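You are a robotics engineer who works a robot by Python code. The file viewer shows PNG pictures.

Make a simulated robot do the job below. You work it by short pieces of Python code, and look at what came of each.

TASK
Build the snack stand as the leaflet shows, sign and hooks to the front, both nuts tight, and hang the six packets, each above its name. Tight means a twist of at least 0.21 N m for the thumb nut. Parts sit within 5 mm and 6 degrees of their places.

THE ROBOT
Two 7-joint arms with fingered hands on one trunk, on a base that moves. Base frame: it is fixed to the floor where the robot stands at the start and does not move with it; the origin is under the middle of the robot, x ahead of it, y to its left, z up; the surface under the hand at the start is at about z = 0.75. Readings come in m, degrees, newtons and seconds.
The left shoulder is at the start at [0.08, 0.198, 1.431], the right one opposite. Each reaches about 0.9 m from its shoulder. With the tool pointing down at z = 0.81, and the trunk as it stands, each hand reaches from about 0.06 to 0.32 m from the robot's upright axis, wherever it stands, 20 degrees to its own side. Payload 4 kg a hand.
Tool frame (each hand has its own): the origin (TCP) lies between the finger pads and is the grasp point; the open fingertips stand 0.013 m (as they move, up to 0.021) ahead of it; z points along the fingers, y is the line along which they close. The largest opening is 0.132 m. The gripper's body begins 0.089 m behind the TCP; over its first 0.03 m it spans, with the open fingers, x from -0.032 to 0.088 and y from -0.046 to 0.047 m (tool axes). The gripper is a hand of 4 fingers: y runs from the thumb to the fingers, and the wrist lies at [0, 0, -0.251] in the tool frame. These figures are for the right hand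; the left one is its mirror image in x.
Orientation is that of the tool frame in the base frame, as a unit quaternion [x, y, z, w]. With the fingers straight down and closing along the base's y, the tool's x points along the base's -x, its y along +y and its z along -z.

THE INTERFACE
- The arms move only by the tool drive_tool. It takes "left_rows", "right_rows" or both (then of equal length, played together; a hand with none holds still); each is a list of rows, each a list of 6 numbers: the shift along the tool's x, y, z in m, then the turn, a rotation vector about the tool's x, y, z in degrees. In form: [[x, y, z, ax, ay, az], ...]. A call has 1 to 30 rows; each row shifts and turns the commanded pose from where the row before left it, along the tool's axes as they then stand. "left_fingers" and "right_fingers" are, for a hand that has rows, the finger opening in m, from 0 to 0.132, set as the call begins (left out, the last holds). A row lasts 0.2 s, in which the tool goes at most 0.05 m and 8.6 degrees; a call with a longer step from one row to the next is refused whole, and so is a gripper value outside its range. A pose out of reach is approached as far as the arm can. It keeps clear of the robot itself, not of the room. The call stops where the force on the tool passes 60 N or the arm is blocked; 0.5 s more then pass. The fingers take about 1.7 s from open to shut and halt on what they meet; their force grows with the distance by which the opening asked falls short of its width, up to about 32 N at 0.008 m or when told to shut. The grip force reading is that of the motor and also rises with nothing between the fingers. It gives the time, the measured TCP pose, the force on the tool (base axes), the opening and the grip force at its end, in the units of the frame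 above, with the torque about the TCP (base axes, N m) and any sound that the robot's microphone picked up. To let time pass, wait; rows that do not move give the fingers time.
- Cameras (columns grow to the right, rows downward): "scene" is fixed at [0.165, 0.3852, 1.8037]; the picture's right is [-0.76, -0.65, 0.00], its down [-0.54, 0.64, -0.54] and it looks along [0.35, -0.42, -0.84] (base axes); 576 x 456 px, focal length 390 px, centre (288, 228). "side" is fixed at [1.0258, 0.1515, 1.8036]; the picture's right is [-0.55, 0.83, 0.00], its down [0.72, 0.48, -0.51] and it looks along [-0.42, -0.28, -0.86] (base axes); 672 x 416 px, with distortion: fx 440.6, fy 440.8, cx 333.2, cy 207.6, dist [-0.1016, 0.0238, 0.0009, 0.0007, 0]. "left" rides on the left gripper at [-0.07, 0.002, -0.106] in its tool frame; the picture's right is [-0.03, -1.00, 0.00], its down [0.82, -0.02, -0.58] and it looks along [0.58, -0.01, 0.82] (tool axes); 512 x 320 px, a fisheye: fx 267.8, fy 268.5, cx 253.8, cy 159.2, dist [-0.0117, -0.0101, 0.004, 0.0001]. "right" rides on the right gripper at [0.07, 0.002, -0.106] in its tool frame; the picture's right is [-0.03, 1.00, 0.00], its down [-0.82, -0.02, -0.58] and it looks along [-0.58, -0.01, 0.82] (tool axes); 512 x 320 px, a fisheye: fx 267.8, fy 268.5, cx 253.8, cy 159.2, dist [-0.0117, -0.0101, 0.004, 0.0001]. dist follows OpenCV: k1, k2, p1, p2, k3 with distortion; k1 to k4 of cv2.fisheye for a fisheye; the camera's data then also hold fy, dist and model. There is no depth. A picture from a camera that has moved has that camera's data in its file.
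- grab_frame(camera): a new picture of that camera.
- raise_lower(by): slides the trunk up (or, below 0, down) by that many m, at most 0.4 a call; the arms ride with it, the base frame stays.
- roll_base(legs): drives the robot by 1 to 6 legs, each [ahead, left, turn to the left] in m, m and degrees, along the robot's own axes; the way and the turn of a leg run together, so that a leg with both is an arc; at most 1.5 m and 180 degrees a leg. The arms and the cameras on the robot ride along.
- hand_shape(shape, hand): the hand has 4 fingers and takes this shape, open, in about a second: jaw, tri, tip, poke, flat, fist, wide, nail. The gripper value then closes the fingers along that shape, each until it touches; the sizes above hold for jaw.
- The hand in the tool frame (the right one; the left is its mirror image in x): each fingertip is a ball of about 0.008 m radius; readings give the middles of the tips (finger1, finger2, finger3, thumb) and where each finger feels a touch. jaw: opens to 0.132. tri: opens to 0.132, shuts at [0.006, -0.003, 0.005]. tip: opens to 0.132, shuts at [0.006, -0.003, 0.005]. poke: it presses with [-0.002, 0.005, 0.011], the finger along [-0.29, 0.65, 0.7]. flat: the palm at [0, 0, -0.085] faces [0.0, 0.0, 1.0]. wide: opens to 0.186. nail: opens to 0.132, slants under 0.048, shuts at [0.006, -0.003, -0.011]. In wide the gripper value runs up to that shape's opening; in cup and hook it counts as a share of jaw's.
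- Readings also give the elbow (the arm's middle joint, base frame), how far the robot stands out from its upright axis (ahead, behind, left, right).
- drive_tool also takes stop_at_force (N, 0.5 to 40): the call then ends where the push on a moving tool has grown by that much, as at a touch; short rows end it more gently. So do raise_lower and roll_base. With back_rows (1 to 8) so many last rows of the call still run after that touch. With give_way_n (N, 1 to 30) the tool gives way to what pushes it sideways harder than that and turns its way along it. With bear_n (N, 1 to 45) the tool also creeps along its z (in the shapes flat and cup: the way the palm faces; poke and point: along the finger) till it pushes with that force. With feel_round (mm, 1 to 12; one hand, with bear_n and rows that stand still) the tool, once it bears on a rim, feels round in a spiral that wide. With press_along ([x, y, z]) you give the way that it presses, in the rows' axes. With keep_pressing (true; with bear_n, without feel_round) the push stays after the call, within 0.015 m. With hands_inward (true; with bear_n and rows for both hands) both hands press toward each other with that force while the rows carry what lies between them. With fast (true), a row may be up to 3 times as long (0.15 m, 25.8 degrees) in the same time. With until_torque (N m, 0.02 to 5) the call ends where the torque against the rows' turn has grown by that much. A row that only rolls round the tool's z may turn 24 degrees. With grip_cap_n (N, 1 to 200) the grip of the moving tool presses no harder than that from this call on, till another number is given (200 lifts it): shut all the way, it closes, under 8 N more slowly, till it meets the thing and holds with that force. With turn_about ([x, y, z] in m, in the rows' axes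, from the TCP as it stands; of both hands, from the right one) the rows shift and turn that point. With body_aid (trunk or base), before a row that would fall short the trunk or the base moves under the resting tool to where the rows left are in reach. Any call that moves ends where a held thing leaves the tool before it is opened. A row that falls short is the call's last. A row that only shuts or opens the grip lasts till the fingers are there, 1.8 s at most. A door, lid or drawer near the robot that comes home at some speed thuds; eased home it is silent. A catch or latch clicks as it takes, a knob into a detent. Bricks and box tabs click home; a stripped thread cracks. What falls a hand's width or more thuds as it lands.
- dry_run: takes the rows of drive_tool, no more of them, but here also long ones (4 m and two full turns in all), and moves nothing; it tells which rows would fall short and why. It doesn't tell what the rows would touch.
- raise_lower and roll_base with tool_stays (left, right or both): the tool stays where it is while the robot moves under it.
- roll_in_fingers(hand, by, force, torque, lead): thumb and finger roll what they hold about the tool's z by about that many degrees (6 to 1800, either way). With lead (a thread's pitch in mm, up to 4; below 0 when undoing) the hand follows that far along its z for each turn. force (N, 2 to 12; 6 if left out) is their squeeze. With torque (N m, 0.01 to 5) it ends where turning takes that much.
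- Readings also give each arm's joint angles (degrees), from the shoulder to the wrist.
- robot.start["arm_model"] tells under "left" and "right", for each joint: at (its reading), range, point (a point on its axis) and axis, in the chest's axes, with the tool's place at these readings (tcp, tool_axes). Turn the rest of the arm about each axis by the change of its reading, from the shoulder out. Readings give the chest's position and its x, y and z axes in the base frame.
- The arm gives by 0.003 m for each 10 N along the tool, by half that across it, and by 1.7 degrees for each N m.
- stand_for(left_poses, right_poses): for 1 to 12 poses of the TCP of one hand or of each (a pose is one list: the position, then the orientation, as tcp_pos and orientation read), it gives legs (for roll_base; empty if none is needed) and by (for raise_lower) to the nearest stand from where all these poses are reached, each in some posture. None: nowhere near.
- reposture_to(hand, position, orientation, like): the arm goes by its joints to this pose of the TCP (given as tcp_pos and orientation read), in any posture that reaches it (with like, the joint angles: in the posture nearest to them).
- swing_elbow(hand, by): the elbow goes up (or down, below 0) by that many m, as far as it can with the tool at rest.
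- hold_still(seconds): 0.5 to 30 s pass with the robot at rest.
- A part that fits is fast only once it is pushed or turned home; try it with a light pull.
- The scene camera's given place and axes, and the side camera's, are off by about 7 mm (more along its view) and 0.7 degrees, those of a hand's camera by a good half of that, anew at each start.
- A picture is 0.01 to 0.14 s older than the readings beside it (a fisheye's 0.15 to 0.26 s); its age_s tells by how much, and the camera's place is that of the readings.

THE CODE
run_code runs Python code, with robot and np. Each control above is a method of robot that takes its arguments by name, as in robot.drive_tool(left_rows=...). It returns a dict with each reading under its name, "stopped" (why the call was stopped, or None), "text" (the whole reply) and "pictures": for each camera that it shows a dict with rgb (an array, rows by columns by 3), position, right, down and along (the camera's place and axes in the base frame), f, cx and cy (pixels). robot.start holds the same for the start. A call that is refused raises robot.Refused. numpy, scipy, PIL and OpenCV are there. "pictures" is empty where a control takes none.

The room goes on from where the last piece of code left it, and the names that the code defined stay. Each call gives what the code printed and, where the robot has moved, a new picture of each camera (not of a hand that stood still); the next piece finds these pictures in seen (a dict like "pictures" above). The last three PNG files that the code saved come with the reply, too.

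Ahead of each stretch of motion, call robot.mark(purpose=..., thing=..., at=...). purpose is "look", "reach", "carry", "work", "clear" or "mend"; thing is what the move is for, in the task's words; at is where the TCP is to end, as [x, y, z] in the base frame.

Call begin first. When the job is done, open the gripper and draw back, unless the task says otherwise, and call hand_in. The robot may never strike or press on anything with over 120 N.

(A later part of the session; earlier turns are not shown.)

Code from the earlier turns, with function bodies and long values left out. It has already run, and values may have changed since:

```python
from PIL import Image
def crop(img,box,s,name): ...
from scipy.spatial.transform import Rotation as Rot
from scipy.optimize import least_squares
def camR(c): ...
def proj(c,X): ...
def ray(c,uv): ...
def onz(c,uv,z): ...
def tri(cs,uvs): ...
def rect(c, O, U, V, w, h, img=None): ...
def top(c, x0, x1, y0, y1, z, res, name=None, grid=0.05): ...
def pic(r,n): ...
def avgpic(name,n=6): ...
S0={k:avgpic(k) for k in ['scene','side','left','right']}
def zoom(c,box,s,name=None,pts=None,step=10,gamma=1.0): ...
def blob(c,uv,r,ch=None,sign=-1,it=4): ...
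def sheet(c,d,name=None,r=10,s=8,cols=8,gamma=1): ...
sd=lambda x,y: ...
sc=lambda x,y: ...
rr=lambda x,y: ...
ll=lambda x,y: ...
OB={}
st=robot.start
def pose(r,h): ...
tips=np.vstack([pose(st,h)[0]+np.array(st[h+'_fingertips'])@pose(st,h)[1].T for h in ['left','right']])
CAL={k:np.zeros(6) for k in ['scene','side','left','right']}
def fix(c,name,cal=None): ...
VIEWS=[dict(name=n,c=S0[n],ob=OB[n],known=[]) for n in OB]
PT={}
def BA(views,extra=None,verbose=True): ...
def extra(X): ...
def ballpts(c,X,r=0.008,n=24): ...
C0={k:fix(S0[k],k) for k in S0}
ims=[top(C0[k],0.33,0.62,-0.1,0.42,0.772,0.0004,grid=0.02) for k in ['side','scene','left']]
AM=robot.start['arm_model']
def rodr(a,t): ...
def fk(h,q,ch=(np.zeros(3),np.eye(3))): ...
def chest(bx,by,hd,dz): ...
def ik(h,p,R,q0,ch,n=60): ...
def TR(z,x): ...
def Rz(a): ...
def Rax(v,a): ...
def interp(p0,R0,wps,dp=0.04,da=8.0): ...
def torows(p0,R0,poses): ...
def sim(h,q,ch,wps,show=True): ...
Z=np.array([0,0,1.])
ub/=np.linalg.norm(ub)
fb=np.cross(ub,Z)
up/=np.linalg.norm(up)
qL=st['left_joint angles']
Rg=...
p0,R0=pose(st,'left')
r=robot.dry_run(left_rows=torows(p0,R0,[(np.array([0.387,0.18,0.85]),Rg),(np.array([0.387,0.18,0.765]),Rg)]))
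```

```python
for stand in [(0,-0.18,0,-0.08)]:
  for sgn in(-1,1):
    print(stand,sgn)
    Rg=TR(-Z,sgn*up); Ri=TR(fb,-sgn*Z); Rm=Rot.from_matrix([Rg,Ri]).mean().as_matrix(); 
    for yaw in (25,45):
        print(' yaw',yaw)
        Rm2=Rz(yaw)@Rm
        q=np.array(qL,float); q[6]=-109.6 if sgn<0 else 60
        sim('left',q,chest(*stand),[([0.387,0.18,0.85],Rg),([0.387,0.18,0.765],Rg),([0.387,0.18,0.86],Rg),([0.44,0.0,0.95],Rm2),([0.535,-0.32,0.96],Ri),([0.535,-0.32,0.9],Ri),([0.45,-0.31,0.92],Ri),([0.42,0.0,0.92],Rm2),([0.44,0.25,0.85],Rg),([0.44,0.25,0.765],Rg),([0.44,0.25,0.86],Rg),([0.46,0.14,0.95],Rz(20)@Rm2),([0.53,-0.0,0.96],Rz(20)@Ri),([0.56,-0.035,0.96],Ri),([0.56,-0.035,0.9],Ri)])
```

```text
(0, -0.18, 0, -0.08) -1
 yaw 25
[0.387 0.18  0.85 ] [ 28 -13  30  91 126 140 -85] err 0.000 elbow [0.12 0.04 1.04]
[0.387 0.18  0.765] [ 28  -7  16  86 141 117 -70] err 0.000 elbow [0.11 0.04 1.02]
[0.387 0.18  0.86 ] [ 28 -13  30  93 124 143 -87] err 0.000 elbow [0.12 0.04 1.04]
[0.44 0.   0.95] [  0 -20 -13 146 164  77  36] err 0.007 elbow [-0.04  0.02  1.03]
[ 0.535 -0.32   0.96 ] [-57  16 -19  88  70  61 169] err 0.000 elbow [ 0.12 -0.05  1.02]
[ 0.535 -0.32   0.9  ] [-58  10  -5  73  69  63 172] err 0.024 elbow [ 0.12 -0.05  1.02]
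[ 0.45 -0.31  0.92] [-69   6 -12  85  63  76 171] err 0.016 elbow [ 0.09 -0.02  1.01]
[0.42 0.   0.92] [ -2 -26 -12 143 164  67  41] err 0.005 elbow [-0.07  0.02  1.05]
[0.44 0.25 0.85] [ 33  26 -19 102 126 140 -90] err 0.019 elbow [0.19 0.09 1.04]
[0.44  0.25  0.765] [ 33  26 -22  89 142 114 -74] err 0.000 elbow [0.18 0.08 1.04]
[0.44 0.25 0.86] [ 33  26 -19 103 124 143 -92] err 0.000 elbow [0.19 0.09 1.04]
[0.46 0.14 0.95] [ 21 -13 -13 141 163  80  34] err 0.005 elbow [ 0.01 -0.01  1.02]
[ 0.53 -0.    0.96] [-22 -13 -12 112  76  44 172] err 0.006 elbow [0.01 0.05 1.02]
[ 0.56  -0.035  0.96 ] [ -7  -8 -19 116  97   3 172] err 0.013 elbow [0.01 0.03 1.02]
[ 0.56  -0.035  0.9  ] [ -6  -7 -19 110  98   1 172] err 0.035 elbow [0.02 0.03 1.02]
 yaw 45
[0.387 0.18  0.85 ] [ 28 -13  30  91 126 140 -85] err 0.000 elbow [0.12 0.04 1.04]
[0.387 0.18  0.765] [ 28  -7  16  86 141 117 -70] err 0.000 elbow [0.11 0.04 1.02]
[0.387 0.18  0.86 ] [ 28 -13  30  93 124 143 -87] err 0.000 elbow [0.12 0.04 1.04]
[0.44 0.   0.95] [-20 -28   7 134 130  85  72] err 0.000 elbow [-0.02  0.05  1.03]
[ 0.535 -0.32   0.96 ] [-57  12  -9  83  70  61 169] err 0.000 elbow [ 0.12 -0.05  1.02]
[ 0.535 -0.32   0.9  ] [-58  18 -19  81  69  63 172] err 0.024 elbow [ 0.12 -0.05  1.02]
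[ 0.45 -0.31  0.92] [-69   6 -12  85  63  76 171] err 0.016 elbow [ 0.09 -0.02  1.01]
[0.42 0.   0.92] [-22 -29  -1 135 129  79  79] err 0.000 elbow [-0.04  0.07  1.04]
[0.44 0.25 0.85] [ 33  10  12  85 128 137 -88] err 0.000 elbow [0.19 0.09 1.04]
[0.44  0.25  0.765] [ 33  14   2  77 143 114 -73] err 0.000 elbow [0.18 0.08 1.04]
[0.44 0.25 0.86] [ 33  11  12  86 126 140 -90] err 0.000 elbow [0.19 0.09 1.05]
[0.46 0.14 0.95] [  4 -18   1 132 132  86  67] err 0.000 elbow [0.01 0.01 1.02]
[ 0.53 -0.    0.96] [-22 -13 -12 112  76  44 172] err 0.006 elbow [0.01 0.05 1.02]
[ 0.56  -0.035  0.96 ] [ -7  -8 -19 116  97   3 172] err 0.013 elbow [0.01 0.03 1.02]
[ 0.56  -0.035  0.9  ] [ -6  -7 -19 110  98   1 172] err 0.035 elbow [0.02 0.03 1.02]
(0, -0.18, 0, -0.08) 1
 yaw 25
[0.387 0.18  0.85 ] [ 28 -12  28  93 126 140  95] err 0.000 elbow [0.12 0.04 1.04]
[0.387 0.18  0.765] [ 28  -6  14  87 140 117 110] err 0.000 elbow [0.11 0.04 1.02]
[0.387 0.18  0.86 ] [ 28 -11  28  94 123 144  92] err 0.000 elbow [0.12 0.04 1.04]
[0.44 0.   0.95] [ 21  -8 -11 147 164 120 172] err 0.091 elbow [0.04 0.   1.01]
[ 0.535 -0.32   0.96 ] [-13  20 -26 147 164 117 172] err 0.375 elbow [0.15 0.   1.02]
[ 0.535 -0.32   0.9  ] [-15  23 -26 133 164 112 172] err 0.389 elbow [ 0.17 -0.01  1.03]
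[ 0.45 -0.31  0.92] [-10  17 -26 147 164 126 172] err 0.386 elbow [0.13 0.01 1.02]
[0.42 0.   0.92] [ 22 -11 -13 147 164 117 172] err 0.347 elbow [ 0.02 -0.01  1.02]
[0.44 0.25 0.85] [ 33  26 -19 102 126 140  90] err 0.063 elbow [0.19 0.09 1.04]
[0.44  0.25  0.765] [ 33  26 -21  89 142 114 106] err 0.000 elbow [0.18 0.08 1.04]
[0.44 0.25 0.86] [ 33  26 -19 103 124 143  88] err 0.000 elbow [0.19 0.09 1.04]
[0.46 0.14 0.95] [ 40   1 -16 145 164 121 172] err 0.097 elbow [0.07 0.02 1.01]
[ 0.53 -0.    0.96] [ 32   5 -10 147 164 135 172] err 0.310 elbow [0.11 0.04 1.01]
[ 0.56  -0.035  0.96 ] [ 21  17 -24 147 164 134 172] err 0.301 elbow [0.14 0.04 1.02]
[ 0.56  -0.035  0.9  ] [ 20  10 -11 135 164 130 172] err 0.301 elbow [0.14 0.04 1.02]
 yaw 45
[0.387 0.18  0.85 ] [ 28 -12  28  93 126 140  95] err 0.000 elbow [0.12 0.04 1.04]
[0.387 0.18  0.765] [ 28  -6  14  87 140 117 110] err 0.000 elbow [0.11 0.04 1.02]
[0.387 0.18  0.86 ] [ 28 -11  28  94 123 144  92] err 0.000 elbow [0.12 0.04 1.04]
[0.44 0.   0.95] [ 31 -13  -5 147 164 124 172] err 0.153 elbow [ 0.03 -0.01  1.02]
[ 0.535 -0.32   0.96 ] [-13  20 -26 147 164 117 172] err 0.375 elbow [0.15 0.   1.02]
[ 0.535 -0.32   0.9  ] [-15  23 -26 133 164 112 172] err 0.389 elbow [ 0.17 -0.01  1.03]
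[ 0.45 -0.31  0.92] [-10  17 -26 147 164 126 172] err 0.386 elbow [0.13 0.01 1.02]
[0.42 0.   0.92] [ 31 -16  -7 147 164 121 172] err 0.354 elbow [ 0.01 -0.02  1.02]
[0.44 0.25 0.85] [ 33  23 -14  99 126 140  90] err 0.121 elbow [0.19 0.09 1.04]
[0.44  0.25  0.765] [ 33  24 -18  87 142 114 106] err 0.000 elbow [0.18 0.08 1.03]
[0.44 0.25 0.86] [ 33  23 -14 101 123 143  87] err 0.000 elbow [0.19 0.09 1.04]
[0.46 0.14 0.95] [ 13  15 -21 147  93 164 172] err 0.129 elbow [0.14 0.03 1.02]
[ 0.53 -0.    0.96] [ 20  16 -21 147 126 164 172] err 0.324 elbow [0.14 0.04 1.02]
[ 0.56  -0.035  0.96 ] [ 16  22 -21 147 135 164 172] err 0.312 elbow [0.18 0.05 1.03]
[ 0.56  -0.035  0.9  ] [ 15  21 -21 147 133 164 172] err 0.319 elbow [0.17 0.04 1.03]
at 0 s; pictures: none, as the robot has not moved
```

```python
Rg=TR(-Z,-up); Rr=TR(-ub,Z); Rf=TR(fb,Z)
for stand in [(0,-0.18,0,-0.16),(0,-0.12,0,-0.2)]:
    print(stand)
    q,e=ik('left',np.array([0.387,0.18,0.83]),Rg,[28,-13,30,91,-126,-140,23],chest(*stand)); print(np.round(q),e)
    sim('left',q,chest(*stand),[([0.387,0.18,0.765],Rg),([0.387,0.18,0.83],Rg),([0.5,-0.2,0.98],Rr),([0.535,-0.32,0.96],Rr),([0.535,-0.32,0.9],Rr),([0.54,-0.24,0.9],Rr),([0.44,0.25,0.83],Rg),([0.44,0.25,0.765],Rg),([0.44,0.25,0.83],Rg),([0.56,-0.035,0.96],Rf),([0.56,-0.035,0.9],Rf),([0.49,-0.03,0.9],Rf),([0.5,0.21,0.85],Rg)])
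```

```text
(0, -0.18, 0, -0.16)
[  27.   43.  -19.  128. -101. -164.   46.] 0.6201403510565703
[0.387 0.18  0.765] [  25   59  -19  147 -103 -164   46] err 0.602 elbow [0.33 0.14 1.08]
[0.387 0.18  0.83 ] [  25   62  -19  147 -103 -164   46] err 0.574 elbow [0.34 0.14 1.1 ]
[ 0.5  -0.2   0.98] [   4   35  -19   65 -164 -164 -104] err 0.529 elbow [0.26 0.03 0.98]
[ 0.535 -0.32   0.96 ] [ -14   63  -26    2 -164 -164 -152] err 0.196 elbow [ 0.35 -0.05  1.08]
[ 0.535 -0.32   0.9  ] [ -13   58  -26    2 -164 -164 -157] err 0.207 elbow [ 0.33 -0.04  1.06]
[ 0.54 -0.24  0.9 ] [  -7   57  -26    2 -164 -164 -155] err 0.201 elbow [ 0.34 -0.01  1.06]
[0.44 0.25 0.83] [  48   54  -26    2 -164 -164 -172] err 0.603 elbow [0.24 0.2  1.04]
[0.44  0.25  0.765] [  48   50  -26    2 -164 -164 -172] err 0.615 elbow [0.23 0.19 1.02]
[0.44 0.25 0.83] [  48   54  -26    2 -164 -164 -172] err 0.608 elbow [0.24 0.2  1.04]
[ 0.56  -0.035  0.96 ] [  31   50  -26    2 -164 -164 -172] err 0.569 elbow [0.27 0.14 1.02]
[ 0.56  -0.035  0.9  ] [   5   40  -26    2 -119 -164 -172] err 0.256 elbow [0.26 0.03 0.99]
[ 0.49 -0.03  0.9 ] [   5   36  -26    2 -118 -164 -172] err 0.221 elbow [0.24 0.03 0.98]
[0.5  0.21 0.85] [  42   56  -26    2 -164 -164 -172] err 0.593 elbow [0.27 0.19 1.05]
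(0, -0.12, 0, -0.2)
[  24.   45.  -19.  131. -107. -164.   44.] 0.5747196010026822
[0.387 0.18  0.765] [  22   60  -19  147 -111 -164   48] err 0.557 elbow [0.34 0.19 1.04]
[0.387 0.18  0.83 ] [  22   64  -19  147 -110 -164   49] err 0.529 elbow [0.35 0.19 1.07]
[ 0.5  -0.2   0.98] [ -11   65  -26    2 -164 -164 -148] err 0.484 elbow [0.36 0.02 1.05]
[ 0.535 -0.32   0.96 ] [ -18   67  -26    2 -164 -164 -150] err 0.209 elbow [ 0.36 -0.01  1.06]
[ 0.535 -0.32   0.9  ] [ -17   62  -26    2 -164 -164 -154] err 0.218 elbow [ 0.34 -0.    1.04]
[ 0.54 -0.24  0.9 ] [ -12   61  -26    2 -164 -164 -153] err 0.209 elbow [0.35 0.02 1.03]
[0.44 0.25 0.83] [  41   54  -26    2 -164 -164 -172] err 0.594 elbow [0.26 0.24 1.  ]
[0.44  0.25  0.765] [  41   49  -26    2 -164 -164 -172] err 0.601 elbow [0.25 0.23 0.98]
[0.44 0.25 0.83] [  41   54  -26    2 -164 -164 -172] err 0.597 elbow [0.26 0.24 1.  ]
[ 0.56  -0.035  0.96 ] [  -6   47  -26    2 -111 -164 -172] err 0.560 elbow [0.29 0.06 0.97]
[ 0.56  -0.035  0.9  ] [  -8   43  -26    2 -108 -164 -172] err 0.258 elbow [0.27 0.05 0.96]
[ 0.49 -0.03  0.9 ] [ -12   38  -26    2 -103 -164 -172] err 0.243 elbow [0.25 0.04 0.94]
[0.5  0.21 0.85] [  35   56  -26    2 -164 -164 -172] err 0.584 elbow [0.29 0.23 1.01]
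at 0 s; pictures: none, as the robot has not moved
```

```python
rng=np.random.default_rng(0)
def sols(h,p,R,ch,n=40,show=True):
    m=AM[h]; out=[]
    for _ in range(n):
        q0=m['lo']+(m['hi']-m['lo'])*rng.random(7); w=np.array(p)-0.251*R[:,2]; sh=ch[0]+ch[1]@m['P'][1]
        hd=np.degrees(np.arctan2(*(ch[1].T@(w-sh))[[1,0]])); q0[:4]=[hd if h=='left' else -hd,0,30,70]
        q,e=ik(h,np.array(p,float),R,q0,ch)
        if e<1e-3 and not any(np.abs(q-o)[4:].max()<45 for o in out): out.append(q)
    if show: print(h,np.round(p,3),[np.round(o).astype(int).tolist() for o in out])
    return out
ch=chest(0,-0.18,0,-0.16)
sols('left',[0.387,0.18,0.78],Rg,ch);sols('left',[0.535,-0.32,0.92],Rr,ch);sols('left',[0.56,-0.035,0.92],Rf,ch);
for j6 in (-160,-120,-60,-20,0,20,60,120,160):
    p,R,ps,ax=fk('left',[0,0,0,90,0,j6,0]); print(j6,np.round(R[:,2],2),np.round(R[:,0],2),np.round(-ax[4],2))
```

```text
left [0.387 0.18  0.78 ] [[28, -24, 52, 76, 131, 133, -80], [28, -37, 81, 51, 39, -117, -172]]
left [ 0.535 -0.32   0.92 ] [[-10, 18, 25, 36, -121, 102, -43], [-10, 33, -12, 63, 122, -102, -154]]
left [ 0.56  -0.035  0.92 ] [[-8, -33, 28, 94, -104, -4, 16], [-8, -19, 0, 111, -45, -5, -43], [-8, -35, 31, 93, 65, 4, -157], [-8, -14, -9, 116, 136, 5, 131], [-8, -44, 49, 79, -151, -8, 65]]
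-160 [-0.45  0.84 -0.3 ] [0.84 0.51 0.17] [1. 0. 0.]
-120 [-0.12  0.65 -0.75] [0.65 0.63 0.43] [1. 0. 0.]
-60 [ 0.63  0.22 -0.75] [0.22 0.88 0.43] [1. 0. 0.]
-20 [ 0.96  0.03 -0.3 ] [0.03 0.99 0.17] [1. 0. 0.]
0 [1. 0. 0.] [-0.  1. -0.] [1. 0. 0.]
20 [0.95 0.03 0.3 ] [ 0.03  0.98 -0.17] [1. 0. 0.]
60 [0.62 0.22 0.75] [ 0.22  0.87 -0.43] [1. 0. 0.]
120 [-0.13  0.65  0.75] [ 0.65  0.62 -0.43] [1. 0. 0.]
160 [-0.45  0.84  0.29] [ 0.84  0.51 -0.17] [1. 0. 0.]
at 0 s; pictures: none, as the robot has not moved
```

```python
Rg=TR(-Z,up); Rr=TR(-ub,-Z); Rf=TR(fb,-Z)
for stand in [(0,-0.12,0,-0.18)]:
    print(stand)
    q,e=ik('left',np.array([0.387,0.18,0.83]),Rg,[20,-30,60,80,55,-150,30],chest(*stand)); print(np.round(q),e)
    sim('left',q,chest(*stand),[([0.387,0.18,0.765],Rg),([0.387,0.18,0.83],Rg),([0.5,-0.2,0.98],Rr),([0.535,-0.32,0.96],Rr),([0.535,-0.32,0.9],Rr),([0.54,-0.24,0.9],Rr),([0.44,0.25,0.83],Rg),([0.44,0.25,0.765],Rg),([0.44,0.25,0.83],Rg),([0.56,-0.035,0.96],Rr),([0.56,-0.035,0.9],Rr),([0.565,0.05,0.9],Rr),([0.5,0.21,0.85],Rg)])
for dz in (0,-0.05):
  ch=chest(0,-0.12,0,dz)
  for s in (1,-1):
    sols('right',[0.38,-0.268,0.765],TR(-Z,s*ub),ch); sols('right',[0.548,-0.18,1.18],TR(-Z,s*ub),ch); sols('right',[0.548,-0.18,0.96],TR(-Z,s*ub),ch)
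```

```text
(0, -0.12, 0, -0.18)
[  18.  -34.   68.   79.   62. -150.   40.] 8.133120119590467e-05
[0.387 0.18  0.765] [  18  -27   51   84   51 -136   30] err 0.000 elbow [0.1  0.09 0.96]
[0.387 0.18  0.83 ] [  18  -33   66   81   63 -152   42] err 0.000 elbow [0.11 0.09 0.99]
[ 0.5  -0.2   0.98] [  -4   -7   62   34  126 -111   36] err 0.000 elbow [0.22 0.07 1.02]
[ 0.535 -0.32   0.96 ] [-17  13  46  24 119 -93  21] err 0.000 elbow [0.27 0.02 1.03]
[ 0.535 -0.32   0.9  ] [-17  22  32  18 122 -94  10] err 0.000 elbow [0.29 0.01 1.03]
[ 0.54 -0.24  0.9 ] [  -8   17   38   19  124 -105   17] err 0.000 elbow [0.28 0.05 1.02]
[0.44 0.25 0.83] [  25  -17   66   61   56 -143   28] err 0.000 elbow [0.17 0.12 1.01]
[0.44  0.25  0.765] [  25  -13   53   64   47 -130   18] err 0.000 elbow [0.16 0.12 0.98]
[0.44 0.25 0.83] [  25  -17   65   62   57 -144   28] err 0.000 elbow [0.17 0.12 1.01]
[ 0.56  -0.035  0.96 ] [  15   24   48    2  139 -141   37] err 0.000 elbow [0.31 0.14 1.08]
[ 0.56  -0.035  0.9  ] [  15   35   25    5  134 -139   27] err 0.000 elbow [0.33 0.15 1.06]
[0.565 0.05  0.9  ] [  24   53   -8   23  145 -156   41] err 0.009 elbow [0.33 0.19 1.06]
[0.5  0.21 0.85] [  17    3   42   72   73 -163   52] err 0.000 elbow [0.23 0.12 0.99]
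right [ 0.38  -0.268  0.765] [[-9, -20, 33, 64, 28, -92, 42], [-9, -4, -2, 88, 150, 99, 164]]
right [ 0.548 -0.18   1.18 ] [[-16, 13, 82, 22, 106, 163, 127], [-16, 13, 83, 21, 72, -162, 93]]
right [ 0.548 -0.18   0.96 ] [[-16, 22, 12, 73, 51, -136, 72], [-16, 14, 31, 59, 133, 130, 154]]
right [ 0.38  -0.268  0.765] [[-9, -9, 9, 81, 30, -98, -136], [-9, -20, 34, 64, 153, 92, -13]]
right [ 0.548 -0.18   1.18 ] [[-16, 13, 82, 23, 74, -164, -85], [-16, 13, 84, 19, 111, 159, -48]]
right [ 0.548 -0.18   0.96 ] [[-16, 9, 43, 48, 44, -125, -115], [-16, 27, 1, 80, 127, 138, -32]]
right [ 0.38  -0.268  0.765] [[-9, -16, 20, 86, 35, -109, 49], [-9, -10, 7, 94, 144, 111, 158]]
right [ 0.548 -0.18   1.18 ] [[-16, 21, 91, 7, 74, -164, 95], [-16, 21, 91, 7, 106, 164, 127]]
right [ 0.548 -0.18   0.96 ] [[-16, 7, 54, 44, 49, -133, 70], [-16, 26, 9, 81, 114, 155, 135]]
right [ 0.38  -0.268  0.765] [[-9, -7, 2, 97, 36, -112, -130], [-9, -15, 18, 87, 145, 109, -21]]
right [ 0.548 -0.18   1.18 ] [[-16, 21, 91, 7, 74, -164, -85], [-16, 21, 91, 6, 106, 164, -53]]
right [ 0.548 -0.18   0.96 ] [[-16, 12, 39, 58, 55, -142, -104], [-16, 5, 64, 33, 135, 127, -24]]
at 0 s; pictures: none, as the robot has not moved
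```

```python
LAST=dict(robot.start)
def upd(r,show=('left','right')):
    for k,v in r.items():
        if k!='pictures': LAST[k]=v
    print('t=%.1f stopped=%s'%(LAST['clock'],r.get('stopped')),'base',LAST['robot x, y, heading'],'chest z',LAST['chest position'][2])
    for h in show:
        if h+'_tcp_pos' in r: print(' ',h,r[h+'_tcp_pos'],'F',r[h+'_ft_force'],'T',r[h+'_ft_torque'],'w',r[h+'_grip_width'],'g',r[h+'_gripper_force'],'q',r[h+'_joint angles'])
    for k in r:
        if k not in robot.start and k not in('pictures',): print('  *',k,r[k])
    return r
def cur(h): return pose(LAST,h)
def curch(): return np.array(LAST['chest position']),np.array(LAST['chest axes']).T
def quat(R): return [float(v) for v in Rot.from_matrix(R).as_quat()]
def L(p): return [round(float(v),4) for v in p]
g1=np.array([0.3878,0.187,0.765])
robot.mark(purpose='reach',thing='first post',at=L(g1))
upd(robot.roll_base(legs=[[0,-0.12,0]]))
try:
    r=upd(robot.reposture_to(hand='left',position=L(g1+[0,0,0.25]),orientation=quat(Rg),like=[18,-33,66,81,63,-152,42]))
    print(r['text'])
except robot.Refused as e: print('refused',e)
```

```text
t=2.6 stopped=None base [0.0006, -0.1215, 0.1] chest z 1.4289
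  left [0.3832, -0.1848, 0.9794] F [0.4, 0.0, 0.7] T [0.0, 0.0, -0.01] w 0.1319 g 0.0 q [-40.8, -7.9, 43.5, 77.1, 119.9, 148.0, -109.3]
  right [0.3163, -0.4544, 0.9987] F [0.0, 0.1, -0.4] T [0.02, 0.03, 0.02] w 0.132 g 0.0 q [30.1, -40.9, 60.2, 96.0, 114.1, 154.8, -6.0]
t=9.4 stopped=None base [0.0006, -0.1211, 0.1] chest z 1.432
  left [0.3859, 0.1863, 1.0147] F [-0.3, -1.0, -0.2] T [0.0, -0.03, -0.01] w 0.1319 g 0.1 q [19.3, -34.7, 70.4, 77.6, 62.0, -150.1, 38.8]
  right [0.3166, -0.4521, 1.0015] F [0.3, -0.6, 0.2] T [0.01, -0.04, 0.03] w 0.132 g 0.2 q [30.1, -33.9, 49.1, 103.0, 105.0, 164.8, -15.2]
clock: 9.4
left_tcp_pos: [0.3859, 0.1863, 1.0147]
left_orientation: [0.729, 0.685, -0.003, 0.0]
left_ft_force: [-0.3, -1.0, -0.2]
left_ft_torque: [0.0, -0.03, -0.01]
left_grip_width: 0.1319
left_gripper_force: 0.1
left_shape: jaw
left_fingertips: [[-0.0177, 0.074, 0.0052], [0.0186, 0.0745, 0.0051], [0.0185, -0.0733, 0.0055], [-0.0186, -0.0742, 0.0049]]
left_joint angles: [19.3, -34.7, 70.4, 77.6, 62.0, -150.1, 38.8]
left_elbow: [0.1075, 0.0915, 1.179]
right_tcp_pos: [0.3166, -0.4521, 1.0015]
right_orientation: [-0.002, 1.0, 0.001, -0.001]
right_ft_force: [0.3, -0.6, 0.2]
right_ft_torque: [0.01, -0.04, 0.03]
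right_grip_width: 0.132
right_gripper_force: 0.2
right_shape: jaw
right_fingertips: [[0.0179, 0.0744, 0.0052], [-0.0174, 0.0739, 0.0057], [-0.0181, -0.0743, 0.0055], [0.0183, -0.0742, 0.0056]]
right_joint angles: [30.1, -33.9, 49.1, 103.0, 105.0, 164.8, -15.2]
right_elbow: [0.0672, -0.3111, 1.137]
trunk travel left (down, up): [-0.838, 0.002]
robot x, y, heading: [0.0006, -0.1211, 0.1]
stands out: [0.473, 0.275, 0.366, 0.416]
chest position: [0.0017, -0.119, 1.432]
chest axes: [[1.0, 0.0031, -0.001], [-0.0031, 1.0, 0.0], [0.001, 0.0, 1.0]]
at 9 s; pictures: scene, right, left, side
```

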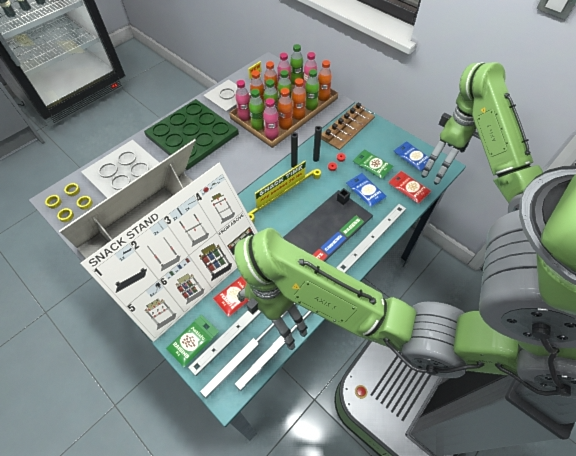

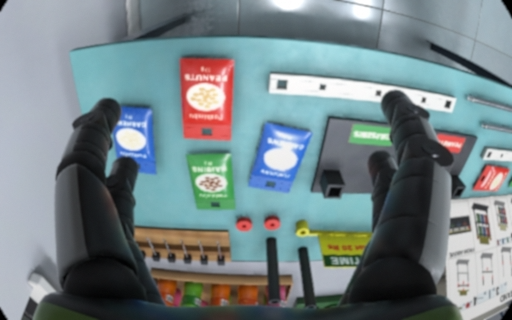

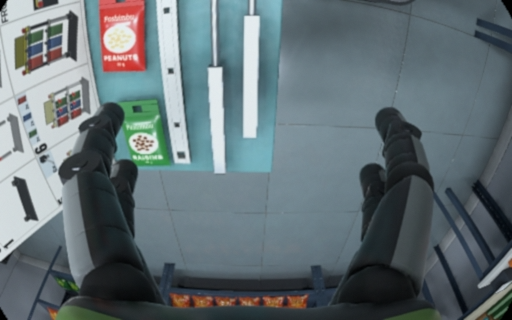

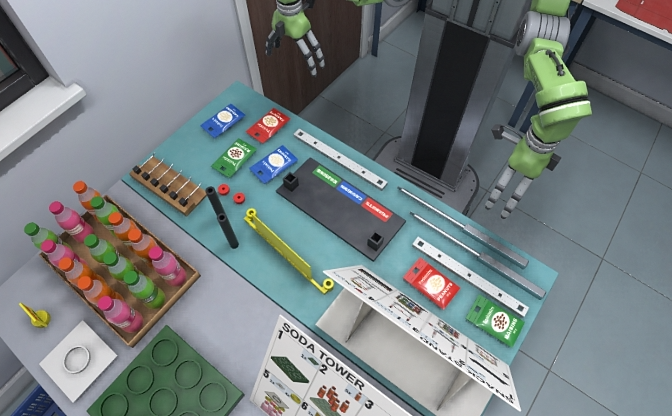

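```python
SIZE={'A1':.013,'A5':.013,'B1':.013,'B5':.013,'K1':.022,'K2':.022,'R2':.011,'R1':.011,'N1':.007,'N2':.007,'S1':.011,'S2':.011}
def auto(name,keys,c=None):
    c=avgpic(name,3) if c is None else c; cf=fix(c,name); ob={}
    for k in keys:
        uv=proj(cf,PT[k])[0]; H,W=c['rgb'].shape[:2]
        if not(6<uv[0]<W-6 and 6<uv[1]<H-6): continue
        s=SIZE.get(k,0.012 if k[0]=='P' else 0.008); px=s*c['f']/np.linalg.norm(PT[k]-cf['position'])
        ch={'Pr':0,'Pg':1,'Pb':2,'N1':0,'N2':0}.get(k[:2])
        ob[k]=blob(c,uv,max(2.6,px*(0.55 if k[0] in 'KS' else 0.75)+1.2),ch)
    print(name,{k:np.round(v-proj(cf,PT[k])[0],1).tolist() for k,v in ob.items()})
    return dict(name=name,c=c,ob=ob,known=[])
v1=auto('scene',['B1','B2','B3','B4','B5','K2','Pb1','Pg2','Pr2','Pb2','N1','N2'])
v2=auto('right',['B5','B4','B3','B2','B1','K2','Pb1','Pg2','Pr2','Pb2','N1','N2','R2','A5','Pr1'])
v3=auto('left',['A1','A2','A3','A4','Pg1'])
Image.fromarray(np.vstack([sheet(v['c'],v['ob'],gamma=0.7,cols=9) for v in (v1,v2,v3)])).save('a.png')
im=zoom(v3['c'],(0,0,130,260),5); Image.fromarray(np.rot90(im,-1).copy()).save('b.png')
zoom(v2['c'],(125,200,365,310),6,'c.png',gamma=0.8);
```

```text
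scene {'B1': [0.1, -0.0], 'B2': [0.1, -0.0], 'B3': [0.1, -0.0], 'B4': [-0.0, 0.0], 'B5': [0.0, -0.0], 'K2': [-0.1, 0.1], 'Pb1': [-0.2, 0.2], 'Pg2': [-0.3, 0.2], 'Pr2': [0.1, 0.0], 'Pb2': [0.1, -0.1], 'N1': [-0.1, 0.1], 'N2': [-0.1, -0.1]}
right {'B5': [-0.0, 0.2], 'B4': [0.2, -0.1], 'B3': [0.3, -0.1], 'B2': [0.0, -0.1], 'B1': [0.2, -0.1], 'K2': [-0.2, -0.2], 'Pb1': [-0.4, -0.0], 'Pg2': [0.3, -0.0], 'Pr2': [-0.3, 0.0], 'Pb2': [-12.0, 1.6], 'N1': [0.1, 0.1], 'N2': [0.1, 0.0], 'R2': [-2.1, -4.0], 'A5': [-5.1, -2.6], 'Pr1': [-5.3, -1.8]}
left {'A1': [0.7, -0.7], 'A2': [0.9, -0.7], 'A3': [0.9, -0.6], 'A4': [1.0, -0.7], 'Pg1': [0.3, -0.9]}
at 9 s; pictures: a.png, b.png, c.png
```

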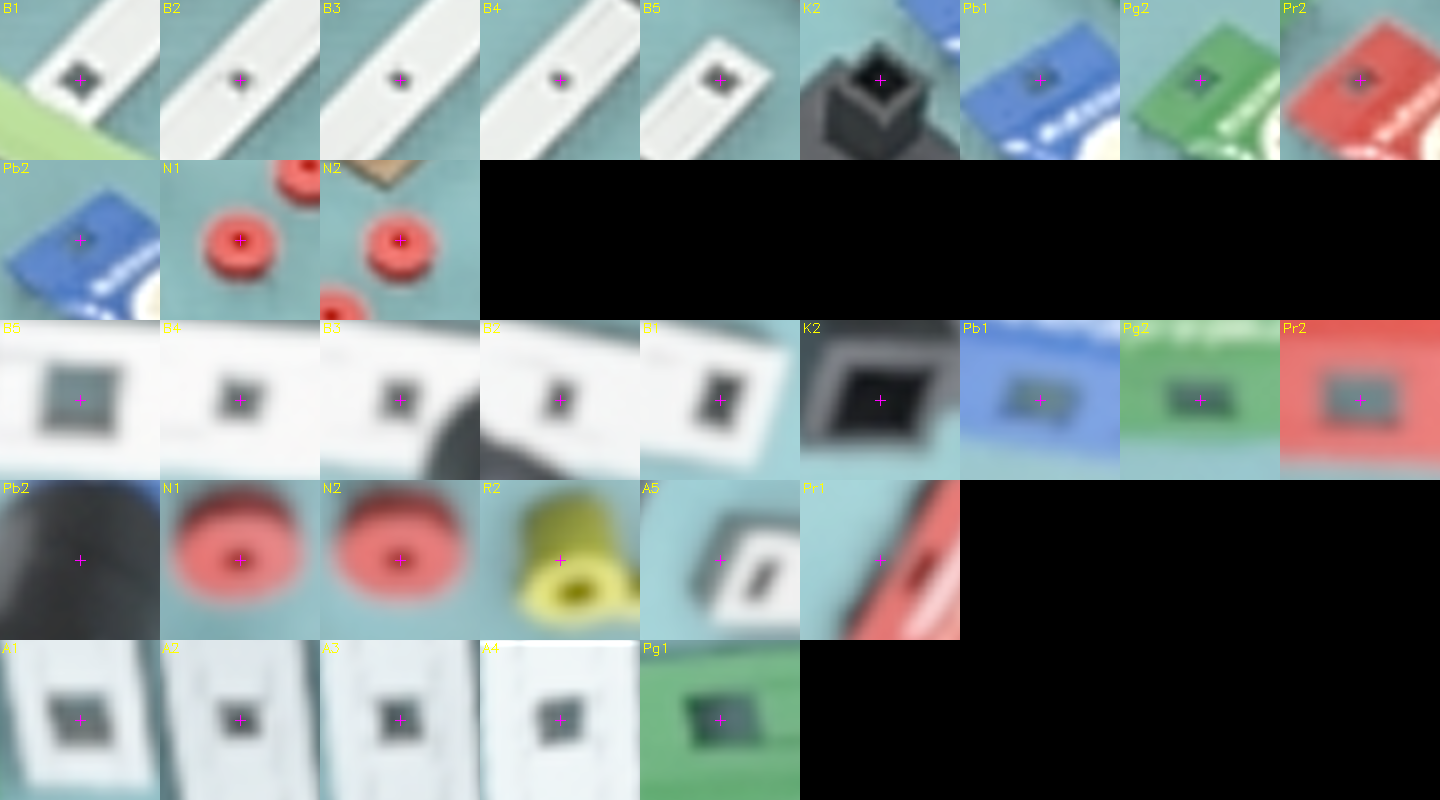

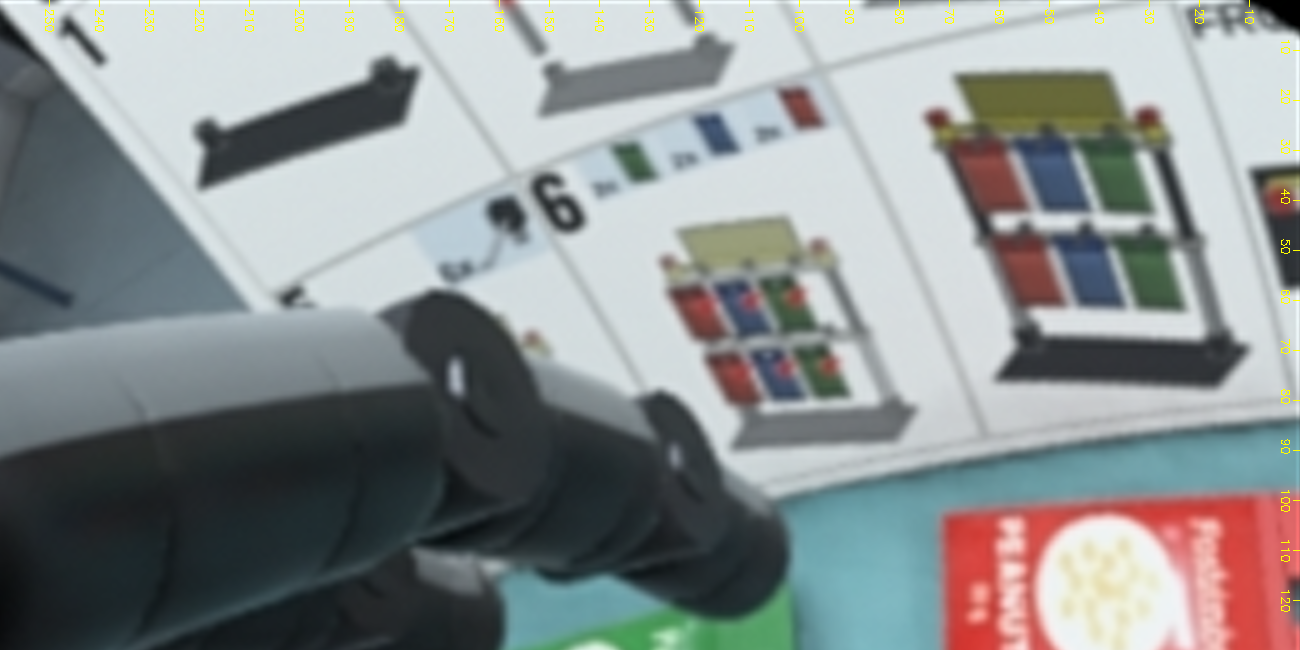

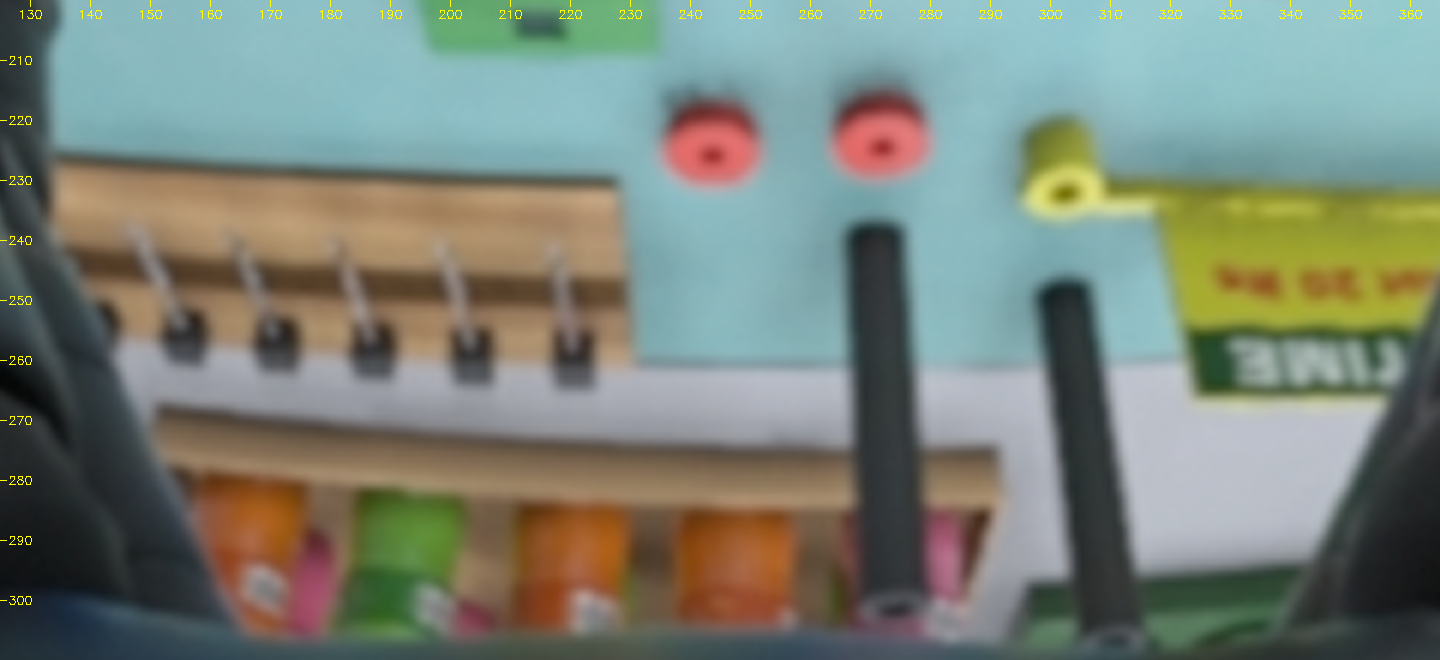

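```python
for k in ['Pb2','R2','A5','Pr1']: v2['ob'].pop(k)
v3['ob'].pop('Pg1')
v2['ob']['R2']=blob(v2['c'],(302.6,232),3); v2['ob']['S2']=np.array([273.8,301.3])
VIEWS+= [v1,v2,v3]
BA(VIEWS,extra)
for k in ['A3','B3','K1','K2','S1','S2','N1','N2']: print(k,np.round(PT[k],4))
def go(h=None,wps=None,fingers=None,dp=0.04,da=8.0,hold=0,check=True,both=None,**kw):
    jobs=both if both else {h:(wps,fingers)}
    rows={}
    for hh,(w,f) in jobs.items():
        p0,R0=cur(hh); rows[hh]=torows(p0,R0,interp(p0,R0,w,dp,da))+[[0.]*6]*hold
    n=max(len(r) for r in rows.values())
    for hh in rows: rows[hh]+= [[0.]*6]*(n-len(rows[hh]))
    if check and n<=30:
        d=robot.dry_run(**{hh+'_rows':rows[hh] for hh in rows})
        if not d['text'].startswith('every row is in reach'): print('DRY:',d['text']); raise RuntimeError('not in reach')
    for i in range(0,n,30):
        a={hh+'_rows':rows[hh][i:i+30] for hh in rows}
        if i==0: a.update({hh+'_fingers':jobs[hh][1] for hh in jobs if jobs[hh][1] is not None})
        r=upd(robot.drive_tool(**a,**kw),tuple(rows))
        if r['stopped']: break
    for hh,(w,f) in jobs.items():
        if w:
            p,R=cur(hh); print('  miss mm',np.round((p-w[-1][0])*1000,1),'deg',np.round(np.degrees(Rot.from_matrix(R@w[-1][1].T).as_rotvec()),2))
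    return r
upd(robot.raise_lower(by=-0.17))
go('left',[(g1+[0,0,0.035],Rg)],fingers=0.042,dp=0.008)
c=fix(seen['left'] if False else avgpic('left',2),'left')
top(c,0.33,0.52,0.10,0.42,0.770,0.0003,'a.png',grid=0.01);
```

```text
side rms 0.13 {}
   known [-0.5 -0.1]   known [0.1 0. ]   known [ 0.5 -0.3]   known [ 0.6 -0.2]
scene rms 0.08 {}
   known [ 0.1 -0.6]   known [ 0.1 -0.7]   known [-0.  -0.6]   known [-0.  -0.3]
right rms 0.10 {}
   known [0.3 1.5]   known [-0.1 -1.3]   known [-0.3  0.1]   known [-0.1  0. ]
left rms 0.04 {}
   known [0.3 0. ]   known [-0.3 -0.3]   known [-1.  -0.4]   known [0.8 0.1]
scene rms 0.08 {}
right rms 0.08 {}
left rms 0.03 {}
scene [-1.3 -1.8  0.8] [ 0.25  0.2  -0.22]
side [-2.4  1.5  1. ] [0.4  0.18 0.13]
left [ 2.9 -2.4 -4.6] [ 0.08 -0.28 -0.08]
right [ 1.5  3.1 -0.6] [ 0.16 -0.09  0.09]
A3 [0.5019 0.2088 0.762 ]
B3 [ 0.3794 -0.2679  0.7621]
K1 [ 0.5595 -0.0351  0.8   ]
K2 [ 0.5352 -0.3245  0.8   ]
S1 [ 0.7631 -0.3465  0.8977]
S2 [ 0.7222 -0.4212  0.8977]
N1 [ 0.6496 -0.4211  0.7658]
N2 [ 0.6524 -0.4768  0.7658]
t=12.0 stopped=None base [0.0006, -0.1211, 0.1] chest z 1.2646
  left [0.3868, 0.1865, 0.8469] F [-0.7, 0.3, -0.4] T [0.02, 0.02, -0.01] w 0.1319 g 0.0 q [19.3, -34.0, 69.3, 78.1, 62.1, -150.2, 39.0]
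  right [0.3157, -0.4526, 0.8321] F [0.0, 0.1, 0.6] T [0.01, -0.03, 0.01] w 0.132 g 0.2 q [30.2, -33.4, 48.1, 103.4, 105.4, 164.4, -14.8]
t=13.9 stopped=None base [0.0006, -0.1211, 0.1] chest z 1.2651
  left [0.3896, 0.1882, 0.7988] F [-0.3, -0.5, 1.0] T [0.0, 0.01, -0.01] w 0.0432 g 0.0 q [19.3, -29.3, 56.6, 81.6, 53.7, -139.7, 31.2]
  * left joints allow a turn about the tool's z of [220.0, -140.0]
  miss mm [ 1.8  1.2 -1.2] deg [ 0.16 -0.17  0.11]
at 14 s; pictures: scene, right, left, side, a.png
```

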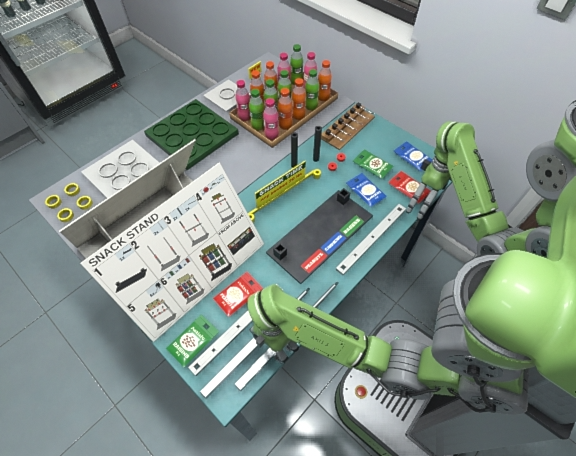

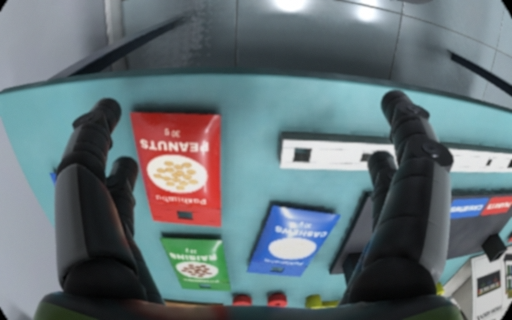

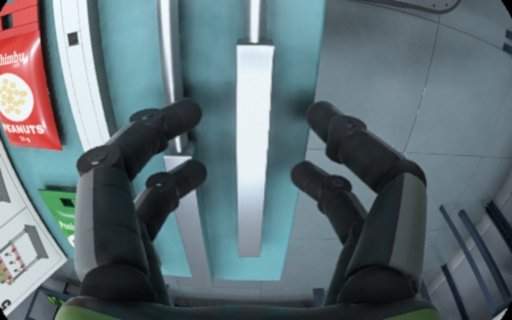

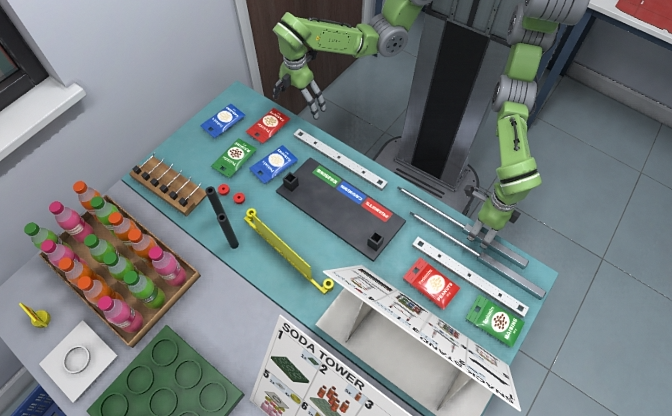

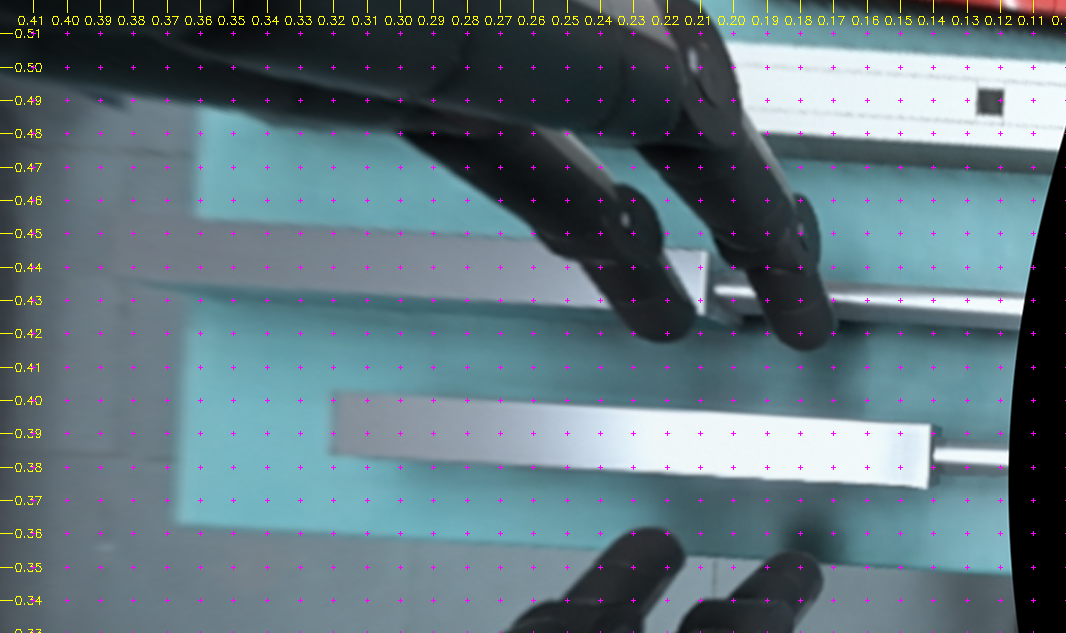

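```python
cl=c; cl2=fix(v3['c'],'left'); C0={k:fix(S0[k],k) for k in S0}
def rpt(c,xy,z): return proj(c,[xy[0],xy[1],z])[0]
ims=[]
for cc in (cl,cl2,C0['side'],C0['scene'],C0['left']):
    ims.append(np.hstack([top(cc,0.35,0.42,0.29,0.42,0.768,0.00028,grid=0.01),top(cc,0.35,0.42,0.12,0.23,0.768,0.00028,grid=0.01),top(cc,0.35,0.42,0.36,0.43,0.749,0.00028,grid=0.01)]))
Image.fromarray(np.vstack(ims)).save('a.png'); print(cl['position'],cl2['position'],LAST['left_fingertips'])
```

```text
[0.38362007 0.11460015 0.90773444] [0.38179026 0.1122401  1.12487128] [[-0.0182, 0.0255, 0.0042], [0.0187, 0.0244, 0.0042], [0.0178, -0.0251, 0.0043], [-0.0182, -0.0312, 0.0047]]
at 14 s; pictures: a.png
```

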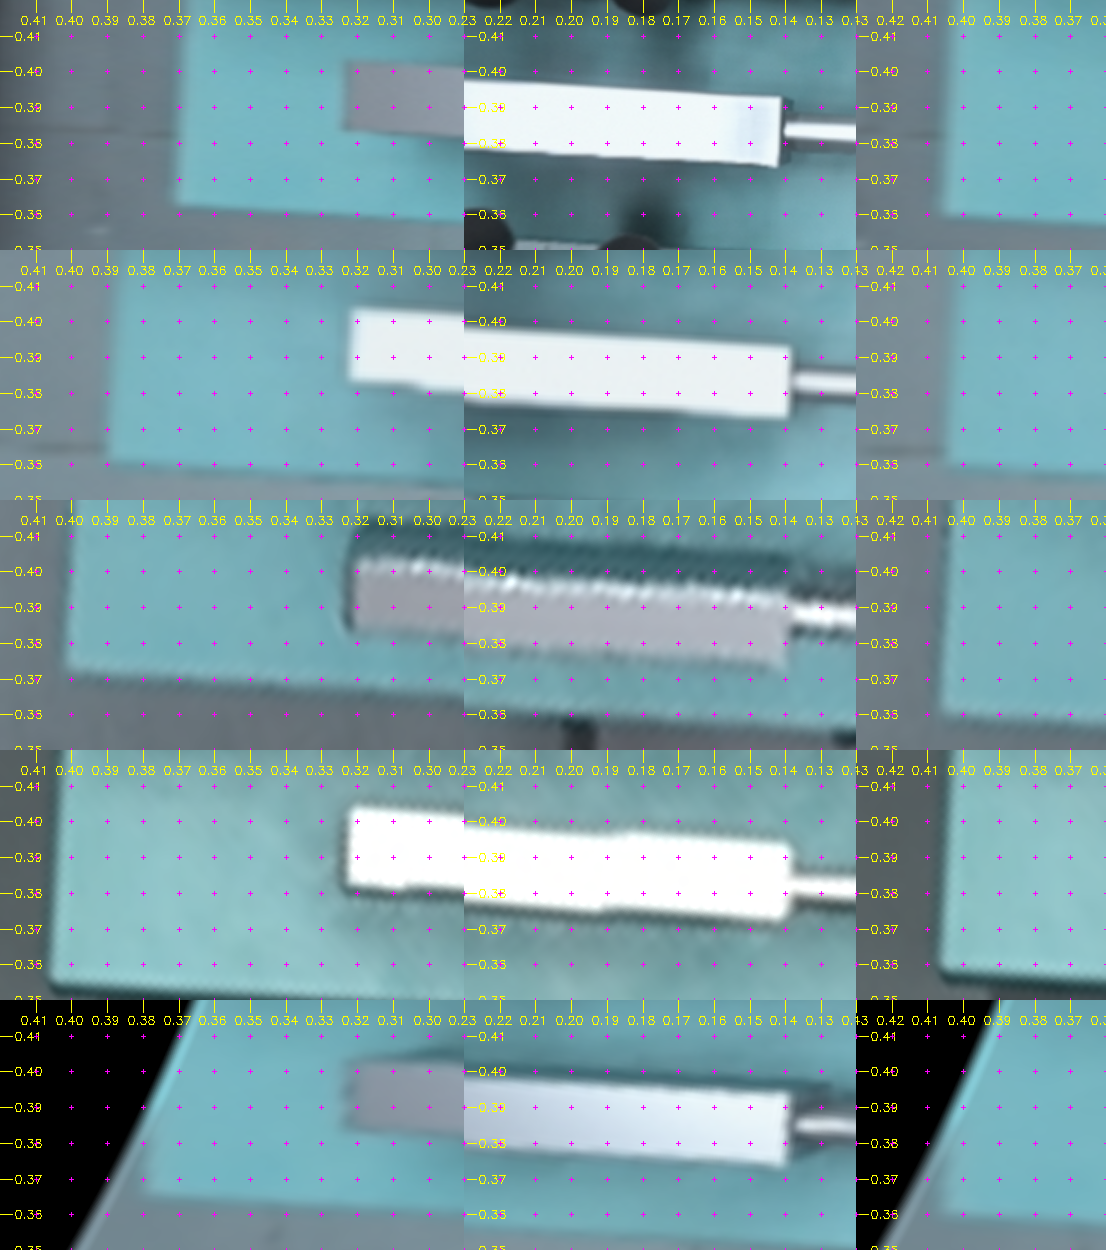

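```python
ZT=0.749
g1=np.array([0.3862,0.187,0.7648])
go('left',[(g1,Rg)],dp=0.012)
def grip(h,w=0.0,n=1,**kw): 
    r=upd(robot.drive_tool(**{h+'_rows':[[0.]*6]*n,h+'_fingers':w},**kw),(h,)); print('  tips',r[h+'_fingertips']); return r
r=grip('left'); print(r['text'])
```

```text
t=15.0 stopped=None base [0.0006, -0.1211, 0.1] chest z 1.2651
  left [0.3858, 0.1866, 0.7654] F [-0.2, -0.1, -0.9] T [0.03, 0.0, -0.02] w 0.0419 g 0.0 q [19.1, -27.8, 50.2, 82.1, 48.2, -131.9, 25.8]
  * left joints allow a turn about the tool's z of [210.0, -150.0]
  miss mm [-0.4 -0.4  0.6] deg [0.17 0.16 0.11]
t=17.5 stopped=None base [0.0006, -0.1211, 0.1] chest z 1.265
  left [0.3856, 0.1869, 0.7657] F [0.0, 0.4, 1.1] T [0.02, 0.01, 0.02] w 0.0156 g 32.0 q [19.2, -27.9, 50.3, 82.2, 48.2, -132.0, 25.8]
  * left_mean force [0.24, 0.0, 0.13]
  * left_touch [[-0.0171, 0.0116, 0.0047], [0.0182, 0.011, 0.0036], [0.0178, -0.0092, 0.0044], [-0.0182, -0.0093, 0.0044]]
  * right_mean force [0.15, 0.01, 0.07]
  * left joints allow a turn about the tool's z of [210.0, -150.0]
  tips [[-0.0178, 0.0163, 0.0042], [0.0178, 0.0144, 0.0055], [0.0178, -0.0141, 0.0044], [-0.0178, -0.0127, 0.0035]]
clock: 17.5
left_tcp_pos: [0.3856, 0.1869, 0.7657]
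left_orientation: [0.727, 0.687, 0.001, -0.001]
left_ft_force: [0.0, 0.4, 1.1]
left_mean force: [0.24, 0.0, 0.13]
left_ft_torque: [0.02, 0.01, 0.02]
left_grip_width: 0.0156
left_gripper_force: 32.0
left_shape: jaw
left_fingertips: [[-0.0178, 0.0163, 0.0042], [0.0178, 0.0144, 0.0055], [0.0178, -0.0141, 0.0044], [-0.0178, -0.0127, 0.0035]]
left_touch: [[-0.0171, 0.0116, 0.0047], [0.0182, 0.011, 0.0036], [0.0178, -0.0092, 0.0044], [-0.0182, -0.0093, 0.0044]]
left_joint angles: [19.2, -27.9, 50.3, 82.2, 48.2, -132.0, 25.8]
left_elbow: [0.0978, 0.0833, 0.9734]
right_tcp_pos: [0.3159, -0.4526, 0.8317]
right_orientation: [-0.002, 1.0, 0.001, -0.001]
right_ft_force: [0.3, 0.5, 0.3]
right_mean force: [0.15, 0.01, 0.07]
right_ft_torque: [-0.01, 0.02, 0.0]
right_grip_width: 0.132
right_gripper_force: 0.0
right_shape: jaw
right_fingertips: [[0.0179, 0.0744, 0.0052], [-0.0174, 0.0739, 0.0057], [-0.0181, -0.0743, 0.0055], [0.0183, -0.0742, 0.0056]]
right_joint angles: [30.2, -33.7, 48.5, 103.2, 105.7, 164.0, -14.5]
right_elbow: [0.0692, -0.3094, 0.9729]
left joints allow a turn about the tool's z of: [210.0, -150.0]
trunk travel left (down, up): [-0.671, 0.169]
robot x, y, heading: [0.0006, -0.1211, 0.1]
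stands out: [0.444, 0.275, 0.364, 0.416]
chest position: [0.0013, -0.1197, 1.265]
chest axes: [[1.0, 0.003, -0.0011], [-0.003, 1.0, -0.0001], [0.0011, 0.0001, 1.0]]
at 18 s; pictures: scene, left, side
```

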